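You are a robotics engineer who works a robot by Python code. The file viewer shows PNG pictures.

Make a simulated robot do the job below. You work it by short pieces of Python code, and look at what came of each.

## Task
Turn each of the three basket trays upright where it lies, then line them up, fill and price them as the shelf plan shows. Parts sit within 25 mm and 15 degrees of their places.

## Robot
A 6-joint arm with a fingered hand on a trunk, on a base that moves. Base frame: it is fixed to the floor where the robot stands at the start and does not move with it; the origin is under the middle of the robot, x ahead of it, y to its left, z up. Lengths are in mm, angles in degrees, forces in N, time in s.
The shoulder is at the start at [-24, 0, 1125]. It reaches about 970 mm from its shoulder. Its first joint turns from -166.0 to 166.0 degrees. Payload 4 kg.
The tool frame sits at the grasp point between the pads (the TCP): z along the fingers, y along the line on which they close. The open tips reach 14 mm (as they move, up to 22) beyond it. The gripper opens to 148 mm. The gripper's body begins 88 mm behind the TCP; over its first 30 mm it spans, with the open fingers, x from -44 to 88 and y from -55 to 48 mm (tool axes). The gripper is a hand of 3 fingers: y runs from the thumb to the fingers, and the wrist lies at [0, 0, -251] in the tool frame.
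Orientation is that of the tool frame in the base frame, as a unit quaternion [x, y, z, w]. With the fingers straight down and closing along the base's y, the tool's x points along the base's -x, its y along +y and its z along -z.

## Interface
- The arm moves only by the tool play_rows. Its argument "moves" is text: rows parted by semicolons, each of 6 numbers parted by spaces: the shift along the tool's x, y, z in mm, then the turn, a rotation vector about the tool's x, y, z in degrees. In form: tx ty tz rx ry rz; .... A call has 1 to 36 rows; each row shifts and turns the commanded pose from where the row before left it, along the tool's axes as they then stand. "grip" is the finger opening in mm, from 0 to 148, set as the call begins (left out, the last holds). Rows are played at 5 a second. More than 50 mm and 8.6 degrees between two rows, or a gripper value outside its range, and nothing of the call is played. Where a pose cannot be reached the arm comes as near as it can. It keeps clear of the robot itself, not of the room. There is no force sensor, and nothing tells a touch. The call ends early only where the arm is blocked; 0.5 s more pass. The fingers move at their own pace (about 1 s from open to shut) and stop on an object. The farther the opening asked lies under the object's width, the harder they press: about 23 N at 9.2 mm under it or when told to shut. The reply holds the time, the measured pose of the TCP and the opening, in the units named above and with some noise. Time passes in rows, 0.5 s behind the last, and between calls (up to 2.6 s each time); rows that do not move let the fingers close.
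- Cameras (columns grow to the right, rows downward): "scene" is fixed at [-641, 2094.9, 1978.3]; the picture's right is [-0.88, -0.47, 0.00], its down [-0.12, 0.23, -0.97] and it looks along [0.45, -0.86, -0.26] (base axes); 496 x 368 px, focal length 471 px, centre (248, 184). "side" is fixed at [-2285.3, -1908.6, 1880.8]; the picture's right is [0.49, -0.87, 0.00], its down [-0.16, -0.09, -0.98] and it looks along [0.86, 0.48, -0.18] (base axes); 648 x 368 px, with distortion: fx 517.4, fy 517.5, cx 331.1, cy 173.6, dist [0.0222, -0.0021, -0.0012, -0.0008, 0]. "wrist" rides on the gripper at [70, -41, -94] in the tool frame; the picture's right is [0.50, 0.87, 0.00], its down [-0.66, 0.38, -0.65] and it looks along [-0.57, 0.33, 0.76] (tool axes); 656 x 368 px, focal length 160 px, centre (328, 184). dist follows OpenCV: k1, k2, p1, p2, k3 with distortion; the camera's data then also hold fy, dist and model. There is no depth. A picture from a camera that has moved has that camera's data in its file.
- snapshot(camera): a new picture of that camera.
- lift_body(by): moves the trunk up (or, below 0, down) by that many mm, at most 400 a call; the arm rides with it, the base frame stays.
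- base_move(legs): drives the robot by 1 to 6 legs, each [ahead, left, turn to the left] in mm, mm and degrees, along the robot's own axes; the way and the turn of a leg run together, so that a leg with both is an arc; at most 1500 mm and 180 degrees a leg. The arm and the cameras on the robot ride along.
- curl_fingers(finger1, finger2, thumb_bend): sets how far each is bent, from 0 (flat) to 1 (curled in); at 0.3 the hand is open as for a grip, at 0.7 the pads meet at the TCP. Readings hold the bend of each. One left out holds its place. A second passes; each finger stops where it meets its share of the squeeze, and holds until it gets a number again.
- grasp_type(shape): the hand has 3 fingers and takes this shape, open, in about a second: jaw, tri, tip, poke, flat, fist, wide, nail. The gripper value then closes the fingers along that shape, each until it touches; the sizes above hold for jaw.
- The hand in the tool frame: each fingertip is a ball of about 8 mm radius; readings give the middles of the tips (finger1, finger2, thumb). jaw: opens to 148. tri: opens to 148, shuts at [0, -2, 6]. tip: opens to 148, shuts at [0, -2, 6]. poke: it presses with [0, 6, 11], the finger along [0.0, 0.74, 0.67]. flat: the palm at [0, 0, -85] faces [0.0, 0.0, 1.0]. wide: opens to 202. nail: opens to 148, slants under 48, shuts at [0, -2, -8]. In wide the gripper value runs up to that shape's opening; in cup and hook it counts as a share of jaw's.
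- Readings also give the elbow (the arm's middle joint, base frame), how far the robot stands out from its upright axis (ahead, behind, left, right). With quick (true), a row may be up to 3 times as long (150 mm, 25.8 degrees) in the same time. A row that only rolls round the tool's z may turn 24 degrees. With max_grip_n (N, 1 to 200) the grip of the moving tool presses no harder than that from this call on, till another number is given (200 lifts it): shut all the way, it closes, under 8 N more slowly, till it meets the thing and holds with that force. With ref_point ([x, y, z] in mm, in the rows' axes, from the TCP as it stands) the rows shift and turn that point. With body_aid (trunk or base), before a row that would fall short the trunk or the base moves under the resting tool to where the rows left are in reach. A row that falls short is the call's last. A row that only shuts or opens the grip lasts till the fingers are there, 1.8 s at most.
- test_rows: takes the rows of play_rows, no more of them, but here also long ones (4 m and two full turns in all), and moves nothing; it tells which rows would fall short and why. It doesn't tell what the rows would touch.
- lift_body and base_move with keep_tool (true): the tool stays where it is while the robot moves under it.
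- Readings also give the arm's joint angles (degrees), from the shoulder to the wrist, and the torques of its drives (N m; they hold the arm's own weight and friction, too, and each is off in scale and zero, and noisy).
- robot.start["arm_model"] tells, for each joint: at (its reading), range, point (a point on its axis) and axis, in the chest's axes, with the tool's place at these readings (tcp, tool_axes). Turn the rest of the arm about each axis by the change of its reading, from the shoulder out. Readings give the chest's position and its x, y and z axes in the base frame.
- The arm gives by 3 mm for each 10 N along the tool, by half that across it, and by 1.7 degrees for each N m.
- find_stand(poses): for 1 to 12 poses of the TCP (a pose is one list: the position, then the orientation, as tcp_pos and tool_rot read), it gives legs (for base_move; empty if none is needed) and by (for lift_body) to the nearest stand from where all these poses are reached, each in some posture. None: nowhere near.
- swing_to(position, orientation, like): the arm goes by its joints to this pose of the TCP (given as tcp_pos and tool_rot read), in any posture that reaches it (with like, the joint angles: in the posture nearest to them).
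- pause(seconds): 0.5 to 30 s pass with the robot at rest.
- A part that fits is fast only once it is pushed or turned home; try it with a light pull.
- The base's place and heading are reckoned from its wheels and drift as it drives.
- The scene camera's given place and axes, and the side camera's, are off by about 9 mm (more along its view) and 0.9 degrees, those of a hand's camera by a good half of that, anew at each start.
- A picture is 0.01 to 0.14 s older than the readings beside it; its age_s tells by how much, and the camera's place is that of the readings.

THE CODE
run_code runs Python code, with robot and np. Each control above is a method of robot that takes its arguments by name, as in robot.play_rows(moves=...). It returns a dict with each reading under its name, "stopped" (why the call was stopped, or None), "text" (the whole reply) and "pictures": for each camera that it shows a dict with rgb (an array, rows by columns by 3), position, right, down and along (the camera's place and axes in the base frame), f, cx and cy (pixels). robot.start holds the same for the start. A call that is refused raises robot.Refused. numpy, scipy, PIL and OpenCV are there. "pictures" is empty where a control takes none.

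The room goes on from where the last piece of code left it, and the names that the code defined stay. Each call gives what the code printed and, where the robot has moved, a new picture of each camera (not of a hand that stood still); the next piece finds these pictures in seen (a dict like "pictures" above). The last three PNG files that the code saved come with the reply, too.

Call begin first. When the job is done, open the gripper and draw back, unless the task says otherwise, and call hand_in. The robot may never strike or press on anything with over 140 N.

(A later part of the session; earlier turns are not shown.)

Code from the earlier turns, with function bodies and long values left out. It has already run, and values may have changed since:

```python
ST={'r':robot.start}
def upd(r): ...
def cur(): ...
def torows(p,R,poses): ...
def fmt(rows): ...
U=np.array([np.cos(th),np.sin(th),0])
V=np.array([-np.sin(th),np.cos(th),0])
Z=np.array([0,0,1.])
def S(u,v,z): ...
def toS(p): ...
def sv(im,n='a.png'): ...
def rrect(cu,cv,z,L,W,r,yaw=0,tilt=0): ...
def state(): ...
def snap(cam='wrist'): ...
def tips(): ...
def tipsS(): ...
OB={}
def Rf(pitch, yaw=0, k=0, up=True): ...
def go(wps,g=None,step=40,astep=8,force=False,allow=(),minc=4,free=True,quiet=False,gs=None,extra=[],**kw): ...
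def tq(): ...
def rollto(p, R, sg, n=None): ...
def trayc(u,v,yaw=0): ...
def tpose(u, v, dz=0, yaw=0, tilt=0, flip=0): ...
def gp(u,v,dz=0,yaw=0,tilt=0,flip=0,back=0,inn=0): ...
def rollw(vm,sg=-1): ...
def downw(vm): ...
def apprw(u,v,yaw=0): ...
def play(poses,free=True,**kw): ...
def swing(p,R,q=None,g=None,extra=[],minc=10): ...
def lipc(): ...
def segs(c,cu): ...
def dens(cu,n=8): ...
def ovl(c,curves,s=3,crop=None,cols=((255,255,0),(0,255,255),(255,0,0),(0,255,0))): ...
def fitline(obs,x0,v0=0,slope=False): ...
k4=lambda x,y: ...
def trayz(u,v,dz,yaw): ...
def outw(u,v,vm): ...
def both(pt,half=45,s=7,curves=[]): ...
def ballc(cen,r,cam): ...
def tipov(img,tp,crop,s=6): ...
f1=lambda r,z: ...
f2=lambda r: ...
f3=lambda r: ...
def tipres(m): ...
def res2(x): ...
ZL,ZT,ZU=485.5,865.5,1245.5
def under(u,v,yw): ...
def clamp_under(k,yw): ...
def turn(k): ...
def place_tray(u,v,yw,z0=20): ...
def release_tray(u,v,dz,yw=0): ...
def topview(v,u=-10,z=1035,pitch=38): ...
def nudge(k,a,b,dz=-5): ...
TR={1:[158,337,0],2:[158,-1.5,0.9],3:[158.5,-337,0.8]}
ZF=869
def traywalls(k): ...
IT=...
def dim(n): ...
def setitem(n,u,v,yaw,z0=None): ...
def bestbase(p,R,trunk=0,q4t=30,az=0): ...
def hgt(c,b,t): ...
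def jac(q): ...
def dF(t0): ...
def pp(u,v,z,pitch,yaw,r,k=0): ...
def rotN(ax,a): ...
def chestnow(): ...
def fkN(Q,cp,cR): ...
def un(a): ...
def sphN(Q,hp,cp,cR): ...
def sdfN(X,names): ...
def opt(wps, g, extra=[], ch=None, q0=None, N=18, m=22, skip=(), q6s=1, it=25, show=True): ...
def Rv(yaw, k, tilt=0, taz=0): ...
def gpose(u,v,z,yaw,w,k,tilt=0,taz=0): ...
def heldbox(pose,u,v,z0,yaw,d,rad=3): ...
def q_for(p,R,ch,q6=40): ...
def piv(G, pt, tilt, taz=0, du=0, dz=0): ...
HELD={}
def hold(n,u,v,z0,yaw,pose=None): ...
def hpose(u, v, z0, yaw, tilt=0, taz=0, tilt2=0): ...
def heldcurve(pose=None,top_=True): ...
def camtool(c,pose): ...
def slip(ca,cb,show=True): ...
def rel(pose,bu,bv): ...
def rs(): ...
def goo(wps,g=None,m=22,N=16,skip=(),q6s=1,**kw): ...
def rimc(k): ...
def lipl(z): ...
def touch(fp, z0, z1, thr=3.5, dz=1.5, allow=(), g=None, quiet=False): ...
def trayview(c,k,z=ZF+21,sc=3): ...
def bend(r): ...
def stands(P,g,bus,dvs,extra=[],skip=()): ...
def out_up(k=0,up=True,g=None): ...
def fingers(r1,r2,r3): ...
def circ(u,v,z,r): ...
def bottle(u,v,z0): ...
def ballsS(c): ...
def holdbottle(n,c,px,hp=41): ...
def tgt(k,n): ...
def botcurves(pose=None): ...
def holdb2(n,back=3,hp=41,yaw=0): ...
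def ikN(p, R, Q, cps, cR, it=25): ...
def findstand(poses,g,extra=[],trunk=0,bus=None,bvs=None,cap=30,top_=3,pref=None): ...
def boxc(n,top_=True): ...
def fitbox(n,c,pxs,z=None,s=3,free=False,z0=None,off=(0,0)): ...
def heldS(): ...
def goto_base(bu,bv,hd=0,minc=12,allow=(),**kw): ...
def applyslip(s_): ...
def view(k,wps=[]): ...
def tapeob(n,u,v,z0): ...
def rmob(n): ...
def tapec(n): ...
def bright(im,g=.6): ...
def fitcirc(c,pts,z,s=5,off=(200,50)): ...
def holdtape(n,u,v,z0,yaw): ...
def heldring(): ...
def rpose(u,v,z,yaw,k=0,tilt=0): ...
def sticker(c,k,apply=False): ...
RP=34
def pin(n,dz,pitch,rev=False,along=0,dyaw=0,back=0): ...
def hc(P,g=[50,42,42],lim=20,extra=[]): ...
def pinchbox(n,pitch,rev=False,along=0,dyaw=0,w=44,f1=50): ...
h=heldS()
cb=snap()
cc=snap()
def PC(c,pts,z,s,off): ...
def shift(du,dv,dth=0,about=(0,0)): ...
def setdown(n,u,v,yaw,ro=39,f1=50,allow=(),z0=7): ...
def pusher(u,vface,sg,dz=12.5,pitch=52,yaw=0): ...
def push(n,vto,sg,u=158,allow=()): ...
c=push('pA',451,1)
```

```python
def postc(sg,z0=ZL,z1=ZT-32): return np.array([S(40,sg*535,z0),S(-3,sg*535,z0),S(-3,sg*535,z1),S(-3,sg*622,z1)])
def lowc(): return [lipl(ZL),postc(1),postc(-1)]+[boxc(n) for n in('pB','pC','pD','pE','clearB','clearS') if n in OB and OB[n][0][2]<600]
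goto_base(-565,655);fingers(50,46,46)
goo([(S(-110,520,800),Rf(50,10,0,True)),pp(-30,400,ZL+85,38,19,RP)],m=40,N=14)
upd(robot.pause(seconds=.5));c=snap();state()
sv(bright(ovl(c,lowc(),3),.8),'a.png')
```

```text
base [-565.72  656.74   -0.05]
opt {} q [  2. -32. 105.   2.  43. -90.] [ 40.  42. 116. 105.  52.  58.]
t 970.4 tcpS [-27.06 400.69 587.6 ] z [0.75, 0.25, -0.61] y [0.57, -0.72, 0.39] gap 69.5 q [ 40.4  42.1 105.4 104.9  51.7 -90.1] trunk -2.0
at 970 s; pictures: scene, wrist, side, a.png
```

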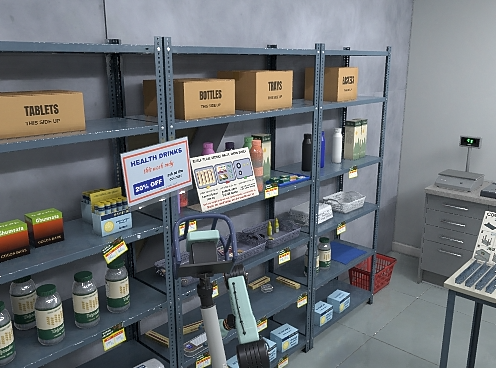

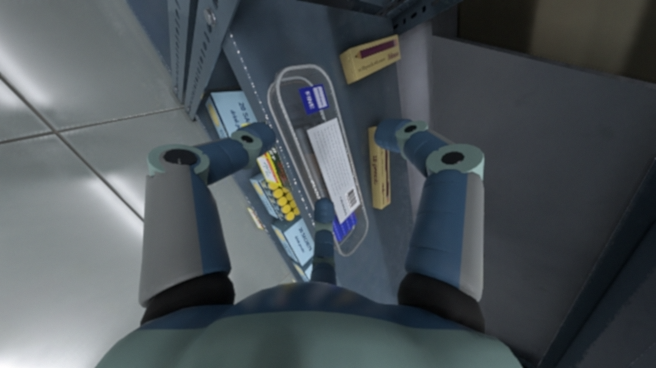

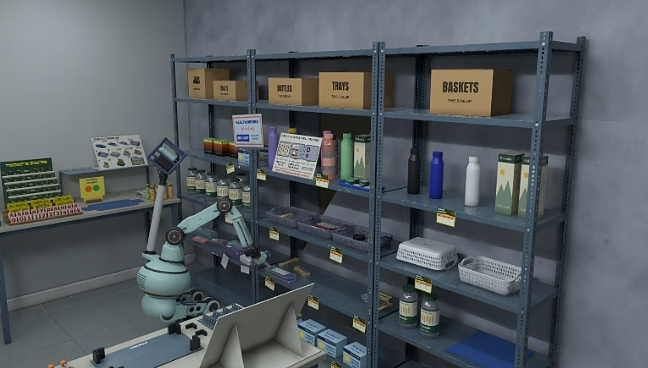

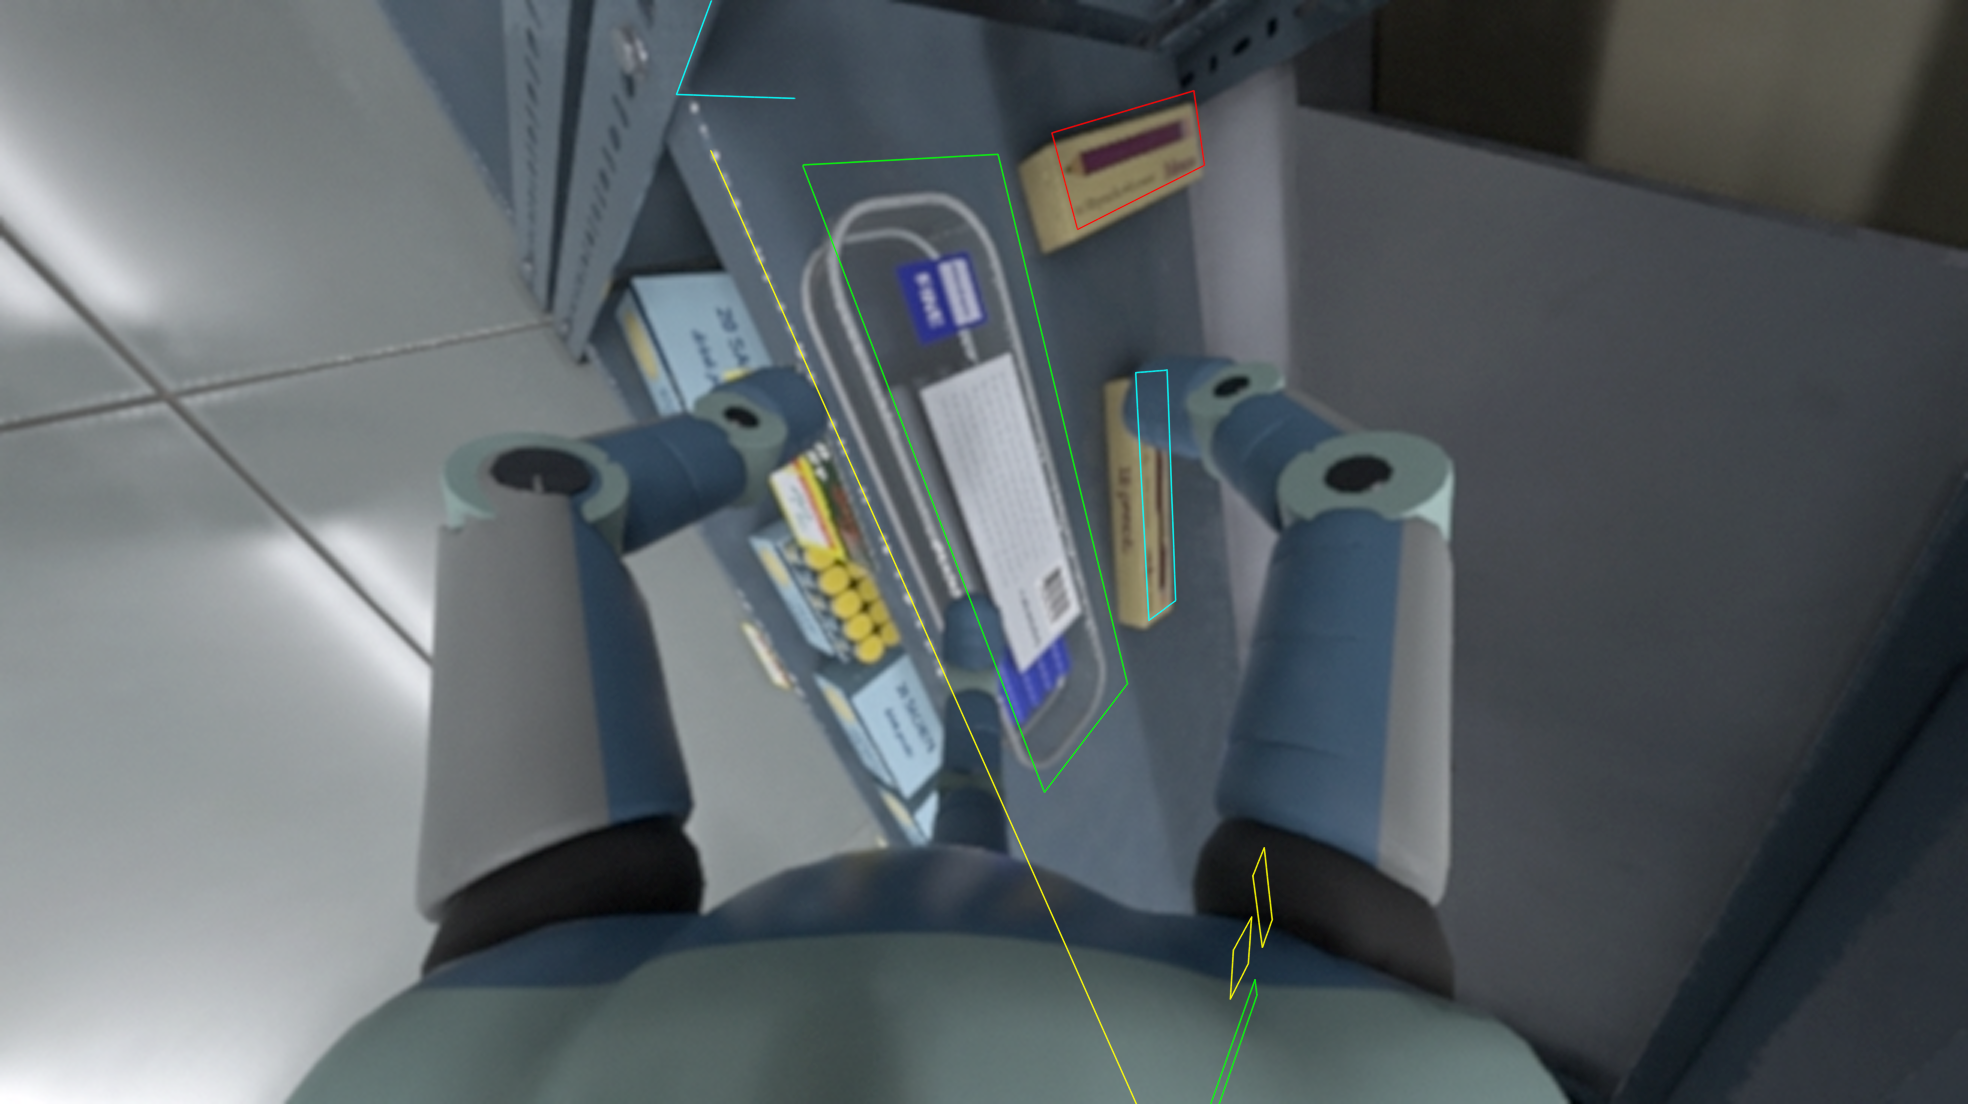

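```python
shift(0,-4)
goo([pin('pE',55,36,dyaw=12,back=130),pin('pE',36,36,dyaw=12,back=25)],m=25,N=12,step=25)
upd(robot.pause(seconds=.5));c=snap();state()
sv(bright(ovl(c,lowc(),3),.8),'a.png')
```

```text
opt {'pE': '7 tip3@11.0'} q [ 19.  42.  49.  88.  33. -90.] [ 40.  68. 105. 111.  52. -48.]
t 975.2 tcpS [239.85 495.76 536.4 ] z [0.76, 0.27, -0.59] y [0.56, -0.72, 0.4] gap 69.5 q [ 19.9  67.7  48.2  87.4  33.5 -47.8] trunk -2.0
at 975 s; pictures: scene, wrist, side, a.png
```

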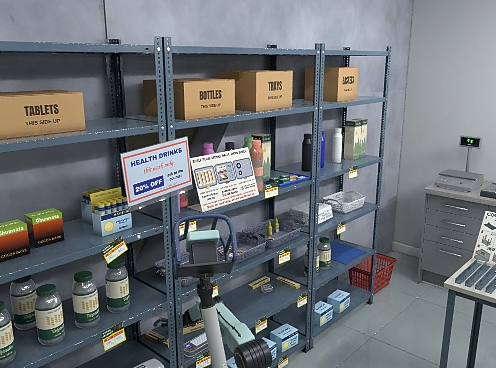

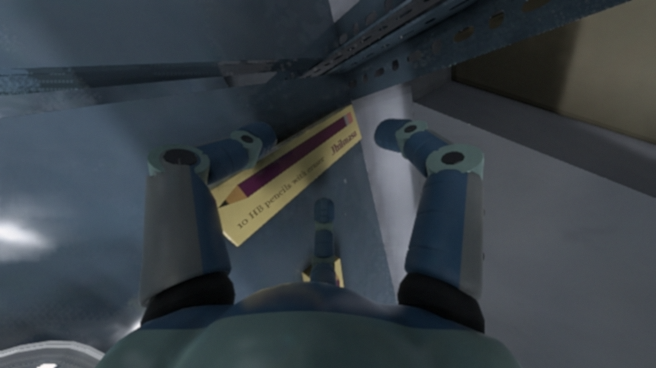

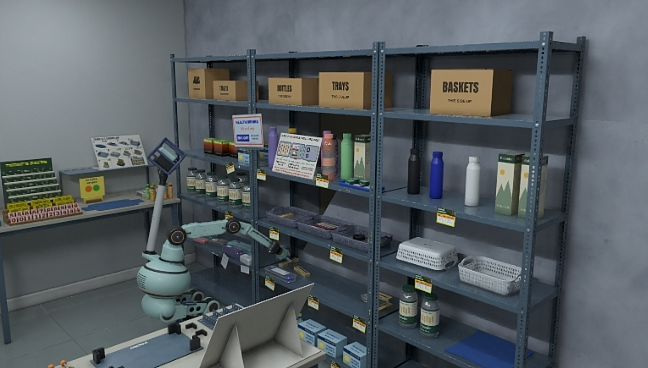

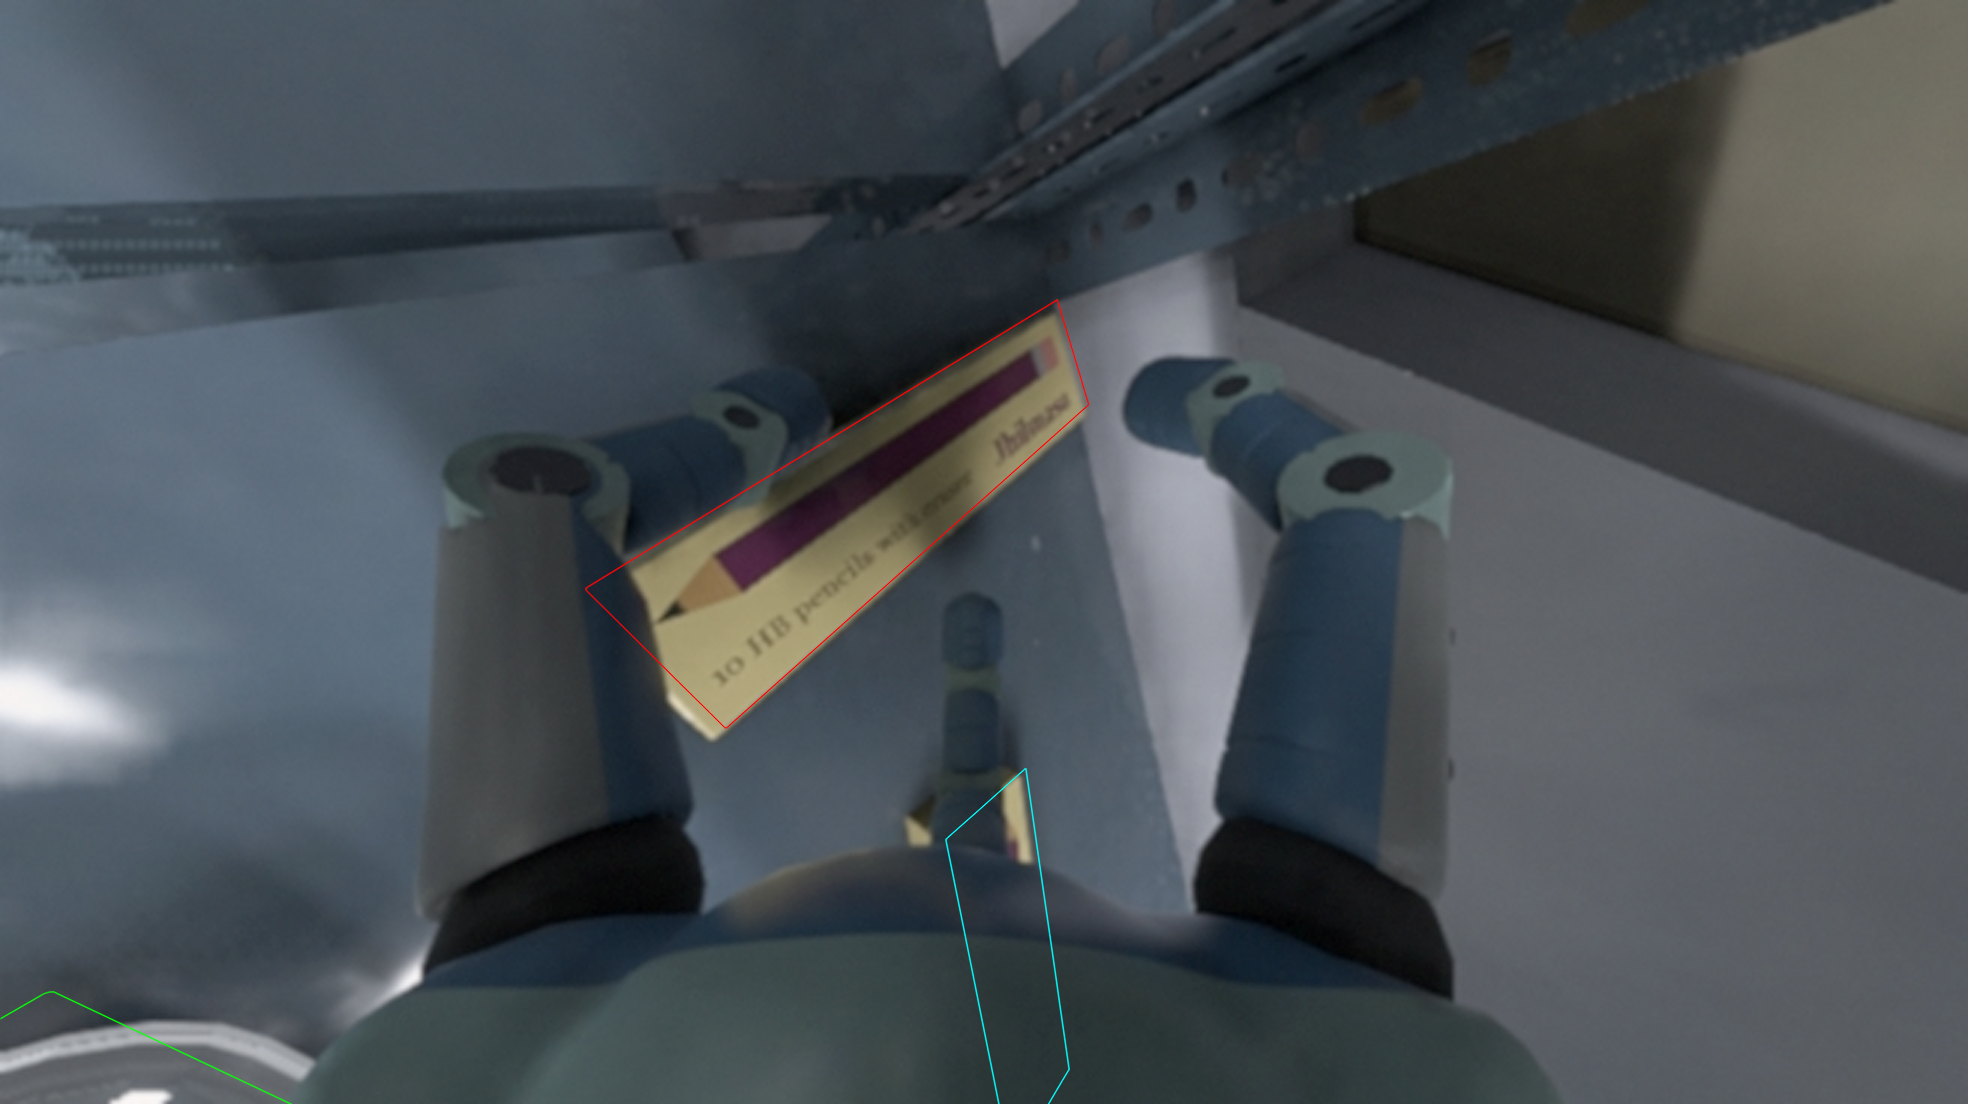

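```python
x=fitbox('pE',c,[(1055,312),(1088,412),(713,741)])
def pinchbox(n,pitch,rev=False,along=0,dyaw=0,w=44,f1=50,op=10):
    rr=(w/np.cos(np.radians(dyaw))+11.5)/1.732;u,v,y=IT[n]
    go([pin(n,32,pitch,rev,along,dyaw)],step=12,quiet=True,allow=(n,))
    fingers(f1,rr+op,rr+op)
    go([pin(n,13.5,pitch,rev,along,dyaw)],step=8,allow=(n,'bL'))
    upd(robot.pause(seconds=.5));c=snap();print(tipsS())
    hold(n,u,v,ZL,y);fingers(f1,rr-6,rr);print(tips(),tipsS());ca=snap()
    s1=slip(c,ca);applyslip(s1*[1,1,0,0,0,1])
    return c,ca
c0_,ca=pinchbox('pE',36,dyaw=12)
h=heldS();go([hpose(h[0]-5,h[1]-3,ZL+8,h[3])],step=5,extra=HELD['ex'],allow=('bL',))
upd(robot.pause(seconds=2));cb=snap();applyslip(slip(ca,cb));print(tips());upd(robot.pause(seconds=2));cc=snap();slip(cb,cc)
sv(np.hstack([ovl(c0_,[rrect(*IT['pE'][:2],ZL+20,44,179,.5,IT['pE'][2])],3,(170,50,460,300)),ovl(cb,[heldcurve()],3,(170,50,460,300))]),'a.png')
```

```text
pE [256.4 501.8   6.4 179.   44. ] res 1.3
chk n=3 err 0.0 dq 1 q4 36..39 q5 80..80 q6 32..32 q7 -38..-38 {'bL': '2 tip2@2', 'pE': '6 tip3@1'}
[[291.96 512.93 552.48]
 [264.78 465.28 494.13]
 [240.99 535.99 494.91]]
[[ 42.5  25.1   5. ]
 [-25.7  15.6   6.9]
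 [ -0.5 -34.8   6.8]] [[291.92 512.78 552.46]
 [265.8  477.11 499.64]
 [246.16 529.87 497.21]]
slip n 52 shift [0.27 1.66 0.45] turn [-0.18 -0.75  1.55]
chk n=2 err 0.0 dq 2 q4 36..40 q5 80..83 q6 32..32 q7 -41..-38 {'bL': '4 held@0', 'postBL': '1 held@0'}
Traceback (most recent call last):
  File "code179", line 12, in <module>
    h=heldS();go([hpose(h[0]-5,h[1]-3,ZL+8,h[3])],step=5,extra=HELD['ex'],allow=('bL',))
              ~~^^^^^^^^^^^^^^^^^^^^^^^^^^^^^^^^^^^^^^^^^^^^^^^^^^^^^^^^^^^^^^^^^^^^^^^^
  File "code32", line 13, in go
    if (not ok or bad) and not force: raise RuntimeError('path refused %s'%bad)
                                      ^^^^^^^^^^^^^^^^^^^^^^^^^^^^^^^^^^^^^^^^^
RuntimeError: path refused {'postBL': (np.float64(0.5026665312342855), 'held', 0)}
at 980 s; pictures: scene, wrist, side
```

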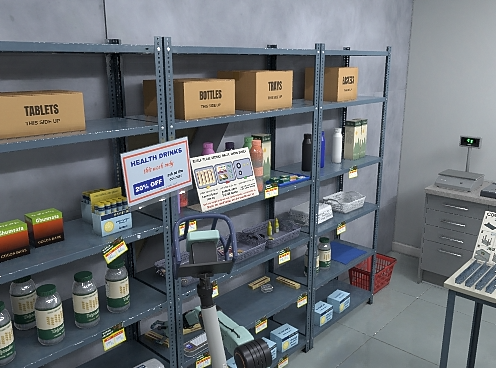

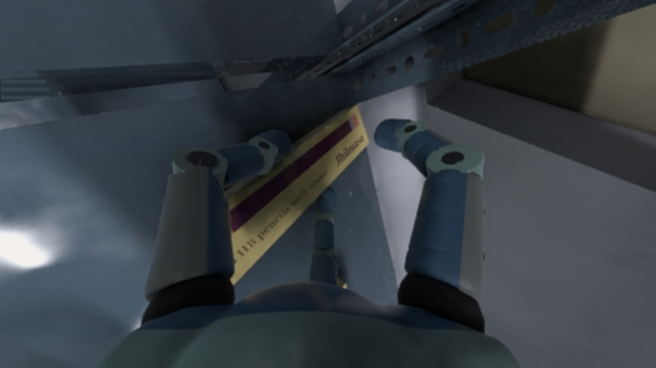

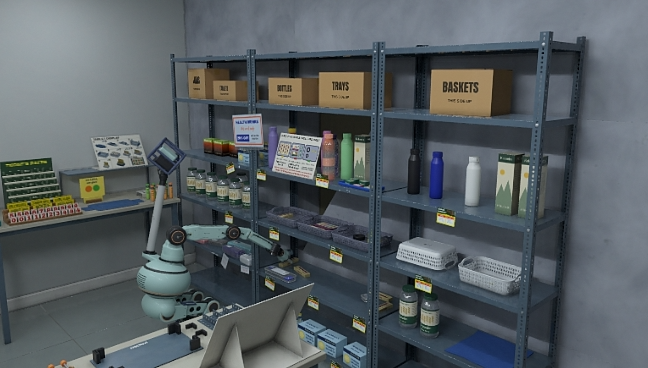

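```python
go([hpose(h[0]-6,h[1]-4,ZL+8,h[3])],step=5,extra=HELD['ex'],allow=('bL','postBL'))
upd(robot.pause(seconds=2));cb=snap();applyslip(slip(ca,cb));print(tips());upd(robot.pause(seconds=2));cc=snap();slip(cb,cc)
sv(np.hstack([ovl(c0_,[rrect(*IT['pE'][:2],ZL+20,44,179,.5,IT['pE'][2])],3,(170,50,460,300)),ovl(cb,[heldcurve()],3,(170,50,460,300))]),'a.png')
Ef=hpose(158,337+34,ZF+2,0);print(hc(Ef,[50,41,41],25,HELD['ex']))
B=findstand([hpose(-70,380,985,0),hpose(150,375,945,0),Ef,pusher(158,350,1,36),pusher(158,383,1)],rs(),bvs=np.arange(200,560,30),bus=np.arange(-500,-420,10))
```

```text
chk n=3 err 0.0 dq 2 q4 36..40 q5 80..83 q6 32..32 q7 -42..-38 {'bL': '3 held@0', 'postBL': '-0 held@0'}
slip n 57 shift [ 0.66 -0.07  0.93] turn [ 0.19 -0.5   1.5 ]
[[ 42.5  25.1   5. ]
 [-24.8  17.1   6.5]
 [  0.  -33.7   5.6]]
slip n 56 shift [-0.04 -0.08  0.12] turn [-0.16 -0.19  0.08]
{'bT': (6, 'held'), 't1F0': (22, 'held'), 't1B0': (22, 'held'), 't1F1': (11, 'palm'), 't1F2': (1, 'palm'), 'pA': (3, 'f3.1')}
[-460  410] score 15 [([26, -39, 129, 53, 40, -2], 219), ([11, -5, 102, 48, 23, 5], 42), ([11, 0, 108, 74, 18, -23], 97), ([21, 41, 28, 43, 108, -41], 39), ([18, 36, 42, 41, 100, -44], 63)]
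[-470  380] score 14 [([13, -39, 129, 40, 31, 14], 221), ([6, -4, 101, 39, 20, 15], 42), ([6, 1, 107, 69, 14, -16], 96), ([18, 41, 27, 42, 107, -38], 39), ([14, 36, 41, 41, 98, -41], 63)]
[-460  380] score 13 [([14, -41, 130, 41, 32, 13], 221), ([6, -5, 103, 40, 20, 14], 42), ([6, 0, 109, 72, 14, -19], 96), ([18, 37, 35, 42, 104, -41], 39), ([15, 33, 46, 40, 97, -43], 63)]
at 985 s; pictures: scene, wrist, side, a.png
```

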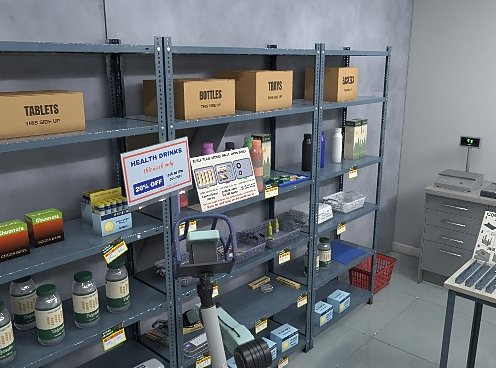

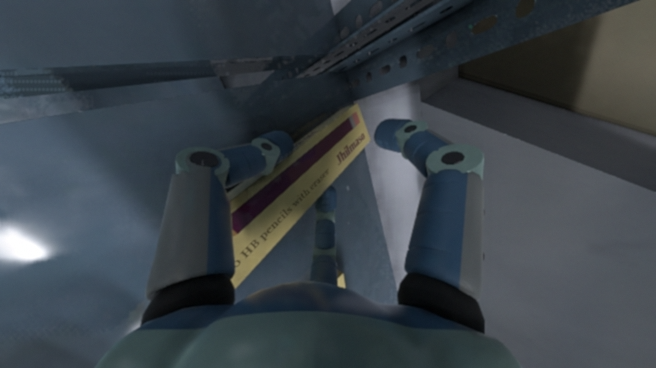

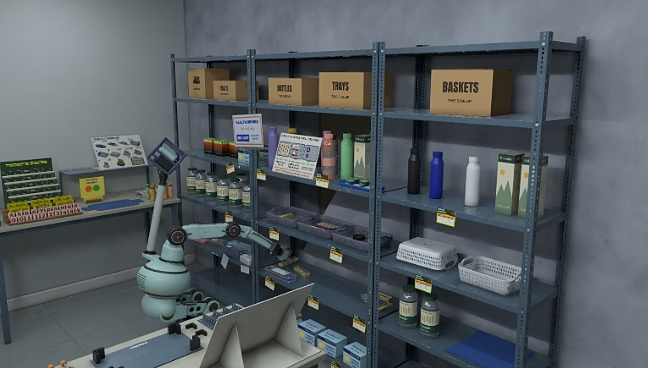

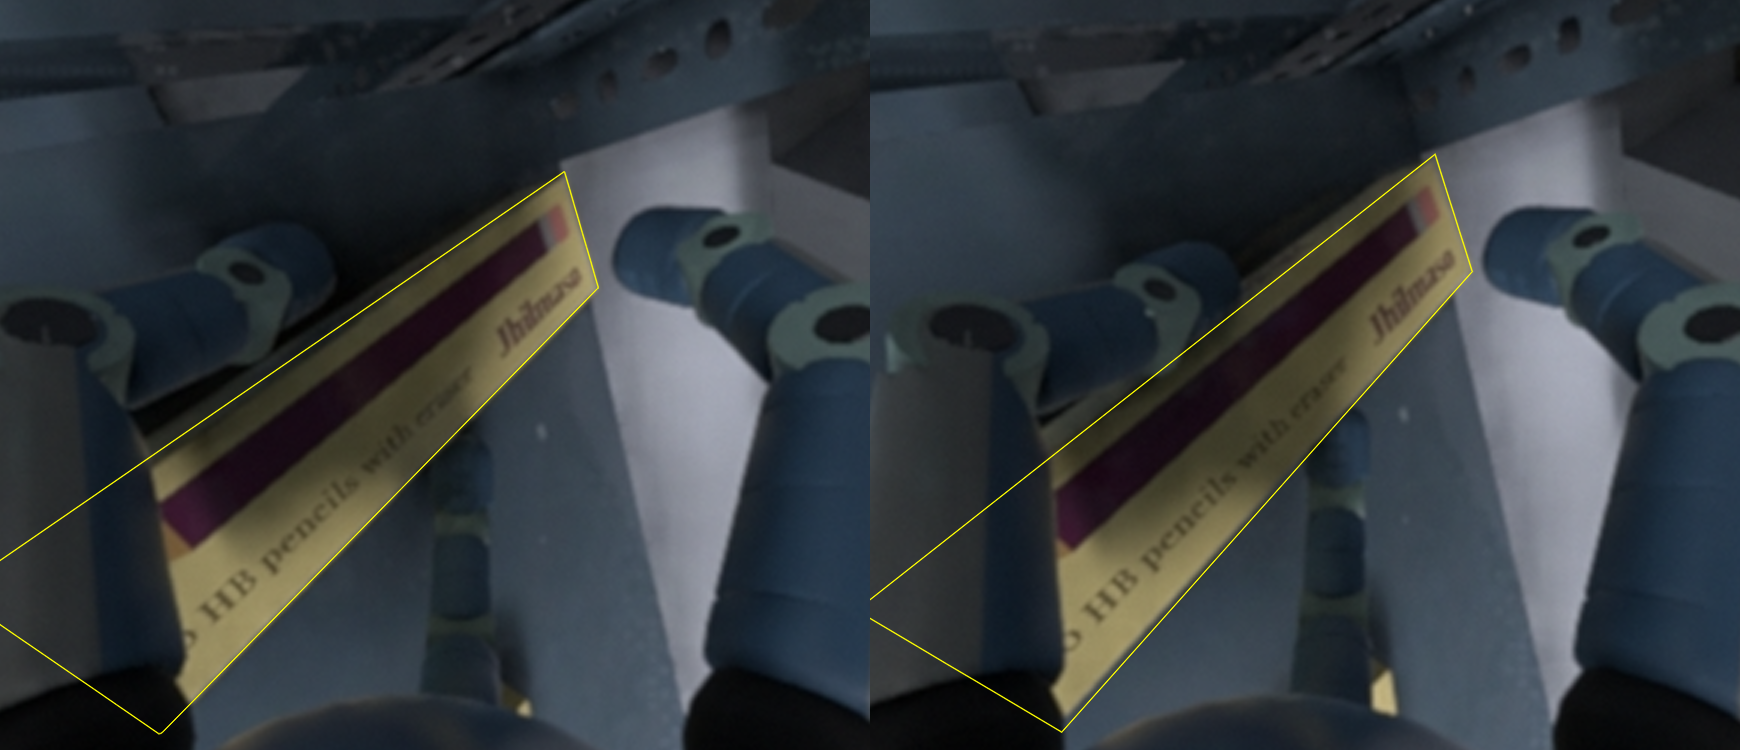

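```python
B=(-462,400)
print(hc(hpose(160,369,ZF+2,0,-7),[50,41,41],25,HELD['ex']))
y=heldS()[3]
goo([hpose(170,465,ZL+45,y),hpose(30,400,ZL+75,y),hpose(-90,400,ZL+110,y)],m=25,step=25,astep=5,N=14,skip=('postBL',))
goto_base(-600,600)
P1=rel(hpose(-70,380,990,0),*B);print(toS(P1[0]))
go([hpose(-150,450,800,5),P1],extra=HELD['ex'],step=25,astep=5)
goto_base(*B);upd(robot.pause(seconds=.5));c=snap();state();print(tips());s_=slip(cc,c)
sv(bright(ovl(c,[heldcurve(),rimc(1),circ(*TR[1][:2],ZF+1.5,5),lipl(ZT),boxc('pA'),rimc(2)],3),.8),'a.png')
```

```text
{'bT': (-5, 'held'), 't1B0': (19, 'held'), 't1F2': (16, 'palm'), 'pA': (6, 'f3.1')}
opt {'bL': '8 held@0.0'} q [ 19.  36.  40.  83.  32. -94.] [ 47.  72. 115. 110.  57. -42.]
base [-597.4   599.11    0.25]
[-202.15  578.24 1019.04]
chk n=20 err 0.0 dq 9 q4 116..135 q5 50..104 q6 38..57 q7 -95..2 {}
SHORT by [  39.56  -94.96 -141.04]
t 994.4 tcpS [-162.59  483.28  878.  ] z [0.78, 0.18, -0.6] y [0.48, -0.78, 0.4] gap 58.0 q [ 38.8 -15.1 135.1  86.6  44.7 -53.3] trunk -2.0
Traceback (most recent call last):
  File "code181", line 7, in <module>
    go([hpose(-150,450,800,5),P1],extra=HELD['ex'],step=25,astep=5)
    ~~^^^^^^^^^^^^^^^^^^^^^^^^^^^^^^^^^^^^^^^^^^^^^^^^^^^^^^^^^^^^^
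  File "code32", line 16, in go
    if r['stopped']: state();raise RuntimeError(r['stopped'])
                             ^^^^^^^^^^^^^^^^^^^^^^^^^^^^^^^^
RuntimeError: short
at 994 s; pictures: scene, wrist, side
```

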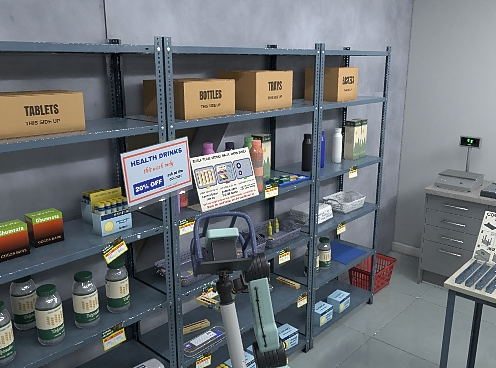

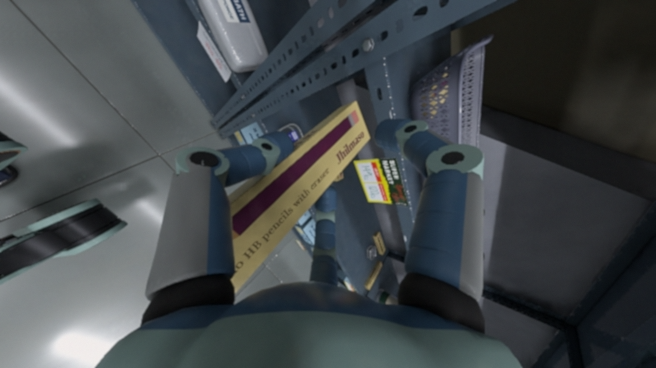

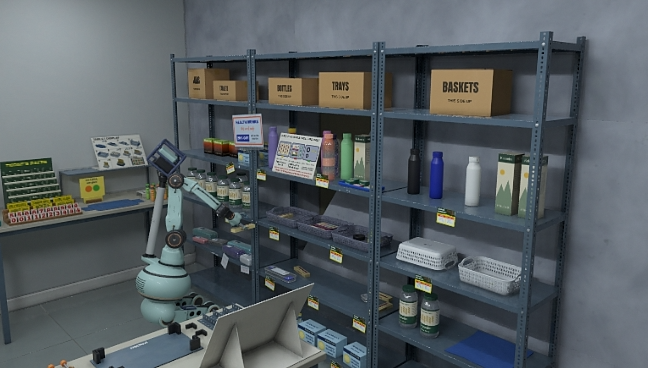

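```python
goto_base(-640,400)
P1=hpose(-140,380,995,0)
go([hpose(-150,330,930,0),P1],extra=HELD['ex'],step=25,astep=5)
goto_base(-530,400);upd(robot.pause(seconds=.5));c=snap();state();print(tips());s_=slip(cc,c)
sv(bright(ovl(c,[heldcurve(),rimc(1),circ(*TR[1][:2],ZF+1.5,5),lipl(ZT),boxc('pA'),rimc(2)],3),.8),'a.png')
```

```text
base [-648.53  396.81    0.15]
chk n=9 err 0.0 dq 8 q4 114..135 q5 41..87 q6 29..44 q7 -53..12 {}
SHORT by [ -70.51  -96.66 -144.74]
t 997.1 tcpS [-207.26  282.48  879.3 ] z [0.78, 0.17, -0.6] y [0.48, -0.78, 0.4] gap 58.0 q [ 38.3 -15.3 135.1  86.9  44.  -52.9] trunk -2.0
Traceback (most recent call last):
  File "code182", line 3, in <module>
    go([hpose(-150,330,930,0),P1],extra=HELD['ex'],step=25,astep=5)
    ~~^^^^^^^^^^^^^^^^^^^^^^^^^^^^^^^^^^^^^^^^^^^^^^^^^^^^^^^^^^^^^
  File "code32", line 16, in go
    if r['stopped']: state();raise RuntimeError(r['stopped'])
                             ^^^^^^^^^^^^^^^^^^^^^^^^^^^^^^^^
RuntimeError: short
at 997 s; pictures: scene, wrist, side
```

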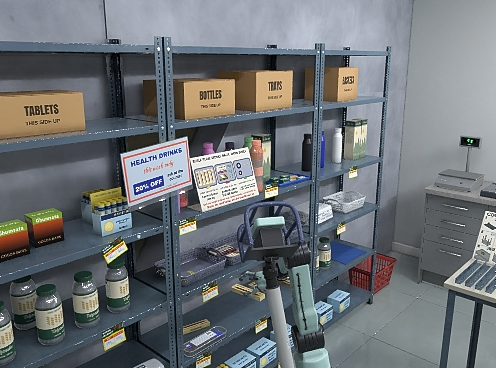

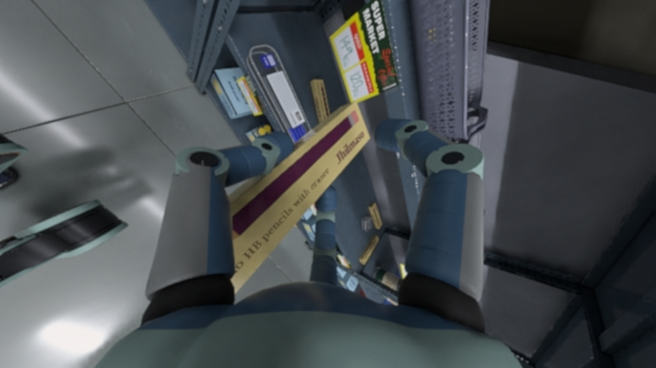

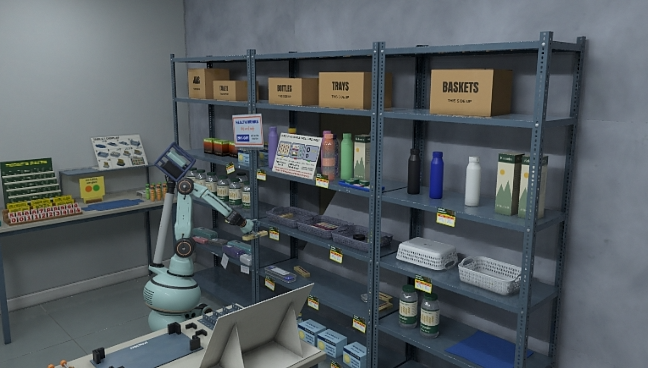

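```python
print(ST['r']['text'])
p,R=cur()
for name,d in (('u',U*20),('v',V*20),('-v',-V*20),('z',Z*20),('-z',-Z*20),('uz',U*20+Z*10)):
    r=robot.test_rows(moves=fmt(torows(p,R,[(p+d,R)])));print(name,r['text'][:400])
```

```text
t: 997.1
tcp_pos: [330.0, 149.3, 879.3]
tool_rot: [0.874, 0.186, 0.426, 0.138]
finger_gap: 58.0
shape: fingers
bend: [0.47, 0.58, 0.56]
fingertips: [[42.5, 25.1, 5.0], [-24.8, 17.1, 6.5], [0.4, -33.6, 6.3]]
joint angles: [38.3, -15.3, 0.0, 135.1, 86.9, 44.0, -52.9]
joint torques: [0.06, -7.88, 0.39, -8.1, 0.63, 0.37, 0.03]
elbow: [-4.9, 422.3, 1223.9]
out of reach, approached as far as the arm can: row 1 (row 1: the arm would meet the robot's body; short by 21.0 mm and 1.0 degrees)
joints allow a turn about the tool's z of: [220.0, -120.0]
trunk travel left (down, up): [-2.0, 315.0]
robot x, y, heading: [-53.7, 395.3, -18.0]
stands out: [482.0, 307.0, 362.0, 260.0]
chest position: [-88.0, 408.7, 859.4]
chest axes: [[0.9226, -0.3, -0.2425], [0.3092, 0.951, -0.0001], [0.2307, -0.0749, 0.9701]]
u every row is in reach
fingertips at the last pose, as now bent (base frame): [[383.0, 141.0, 915.0], [343.0, 119.0, 863.0], [347.0, 173.0, 862.0]]
v would fall short: row 1 (row 1: the arm would meet the robot's body; short by 20.0 mm and 0.0 degrees; the last pose is in reach with the trunk moved by 50.0 mm; with body_aid the robot looks for a place from which the rows are in reach)
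fingertips at the last pose, as now bent (base frame): [[370.0, 166.0, 915.0], [331.0, 144.0, 863.0], [334.0, 199.0, 862.0]]
-v every row is in reach
fingertips at the last pose, as now bent (base frame): [[358.0, 128.0, 915.0], [318.0, 106.0, 863.0], [321.0, 161.0, 862.0]]
z would fall short: row 1 (row 1: the arm would meet the robot's body; short by 21.0 mm and 0.0 degrees; the last pose is in reach with the trunk moved by 50.0 mm; with body_aid the robot looks for a place from which the rows are in reach)
fingertips at the last pose, as now bent (base frame): [[364.0, 147.0, 935.0], [324.0, 125.0, 883.0], [328.0, 180.0, 882.0]]
-z every row is in reach
fingertips at the last pose, as now bent (base frame): [[364.0, 147.0, 895.0], [324.0, 125.0, 843.0], [328.0, 180.0, 842.0]]
uz every row is in reach
fingertips at the last pose, as now bent (base frame): [[383.0, 141.0, 925.0], [343.0, 119.0, 873.0], [347.0, 174.0, 872.0]]
at 997 s; pictures: scene, wrist, side
```

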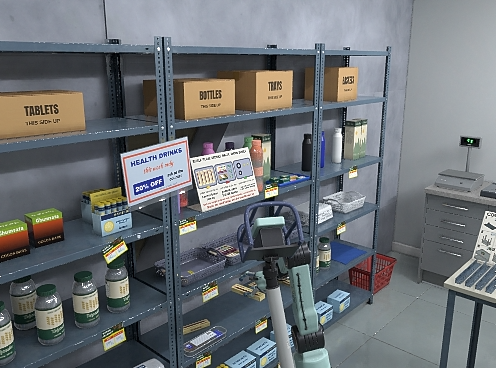

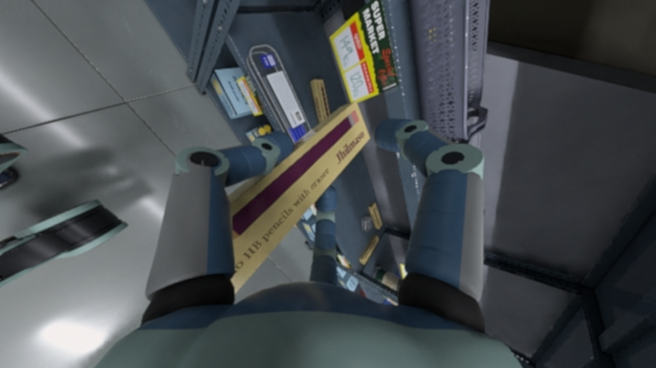

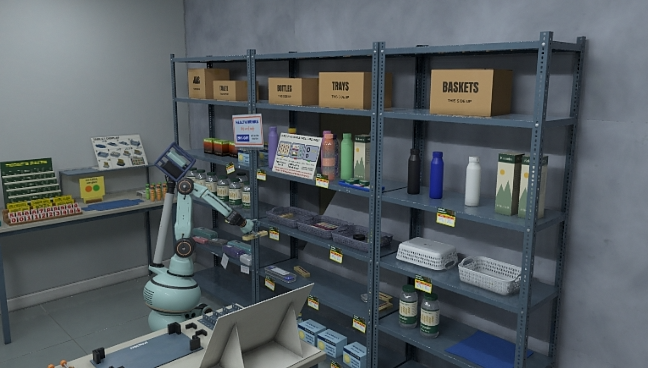

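```python
h=heldS()
go([hpose(h[0]+45,h[1],h[2]+5,0),hpose(-140,350,900,0),hpose(-140,380,995,0)],extra=HELD['ex'],step=25,astep=5)
goto_base(-540,395);upd(robot.pause(seconds=.5));c=snap();state();print(tips());s_=slip(cc,c)
sv(bright(ovl(c,[heldcurve(),rimc(1),circ(*TR[1][:2],ZF+1.5,5),lipl(ZT),boxc('pA'),rimc(2)],3),.8),'a.png')
```

```text
chk n=10 err 0.0 dq 11 q4 114..135 q5 41..89 q6 24..44 q7 -53..12 {}
base [-532.57  396.52    0.05]
t 1002.1 tcpS [ -27.35  377.65 1022.4 ] z [0.79, 0.12, -0.6] y [0.43, -0.81, 0.4] gap 58.0 q [ 12.4 -22.7 114.6  41.4  28.5  11.9] trunk -2.0
[[ 42.5  25.1   5. ]
 [-24.8  17.1   6.5]
 [  0.4 -33.6   6.3]]
slip n 57 shift [ -4.31   1.63 -22.06] turn [17.77 16.54  0.84]
at 1002 s; pictures: scene, wrist, side, a.png
```

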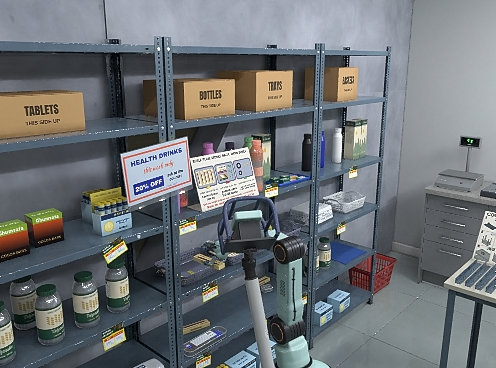

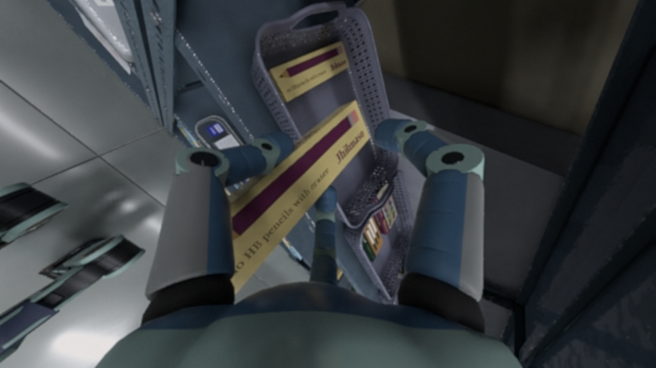

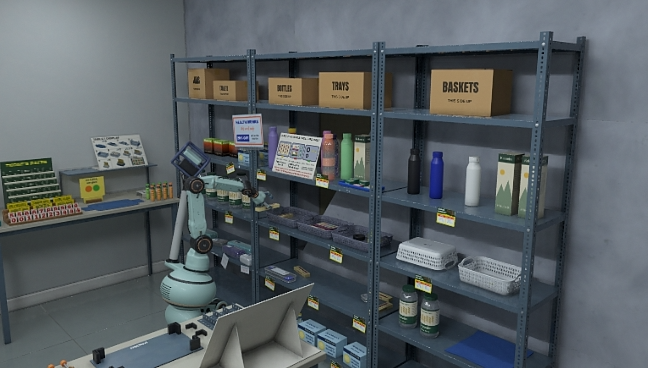

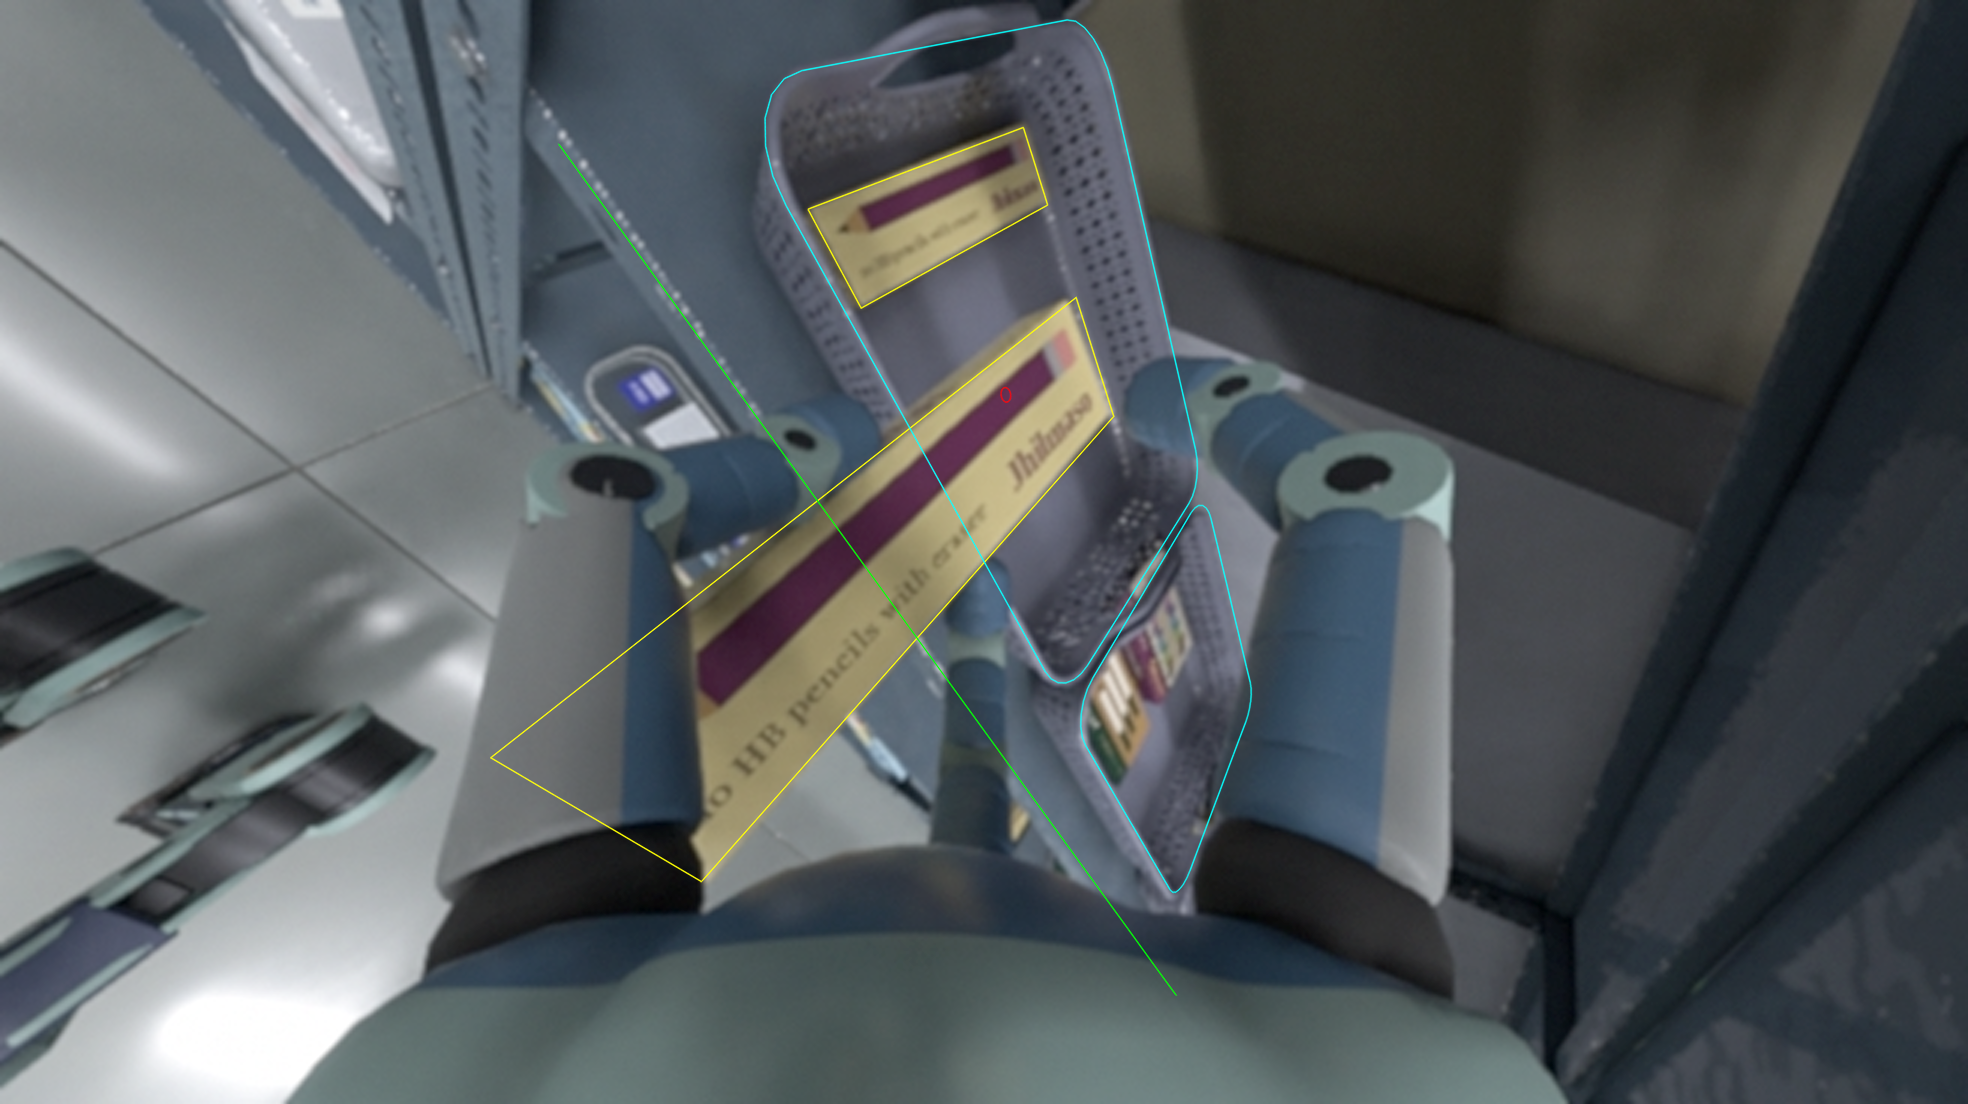

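```python
goto_base(-465,398)
goo([hpose(150,372,950,0,0),hpose(160,369,ZF+28,0,-5)],step=20,astep=4,N=12)
c=snap()
z=touch(lambda z:hpose(160,369,z,0,-5),ZF+13,ZF-2,thr=4.5,allow=('pA',))
c2_=snap();print(tipsS())
E=hpose(160,369,z,0,-5)
sv(np.hstack([bright(ovl(x,[boxc('pA'),rimc(1),rrect(160,369,ZF+21.5,44,179,.5,0)],2,(100,0,560,330)),.8) for x in(c,c2_)]),'a.png')
```

```text
base [-467.47  399.23    0.25]
opt {} q [  9. -23. 100.  42.  23.  11.] [ 12.   1. 115.  43.  28.  12.]
touch [(880.5, -0.4), (879.0, -0.2), (877.5, -1.4), (876.0, -0.7), (874.5, 0.1), (873.0, -0.5), (871.5, -1.1), (870.0, 2.2), (868.5, 2.8), (867.0, 2.8)]
[[199.77 370.76 931.12]
 [164.12 342.1  883.08]
 [150.8  396.2  881.39]]
at 1014 s; pictures: scene, wrist, side, a.png
```

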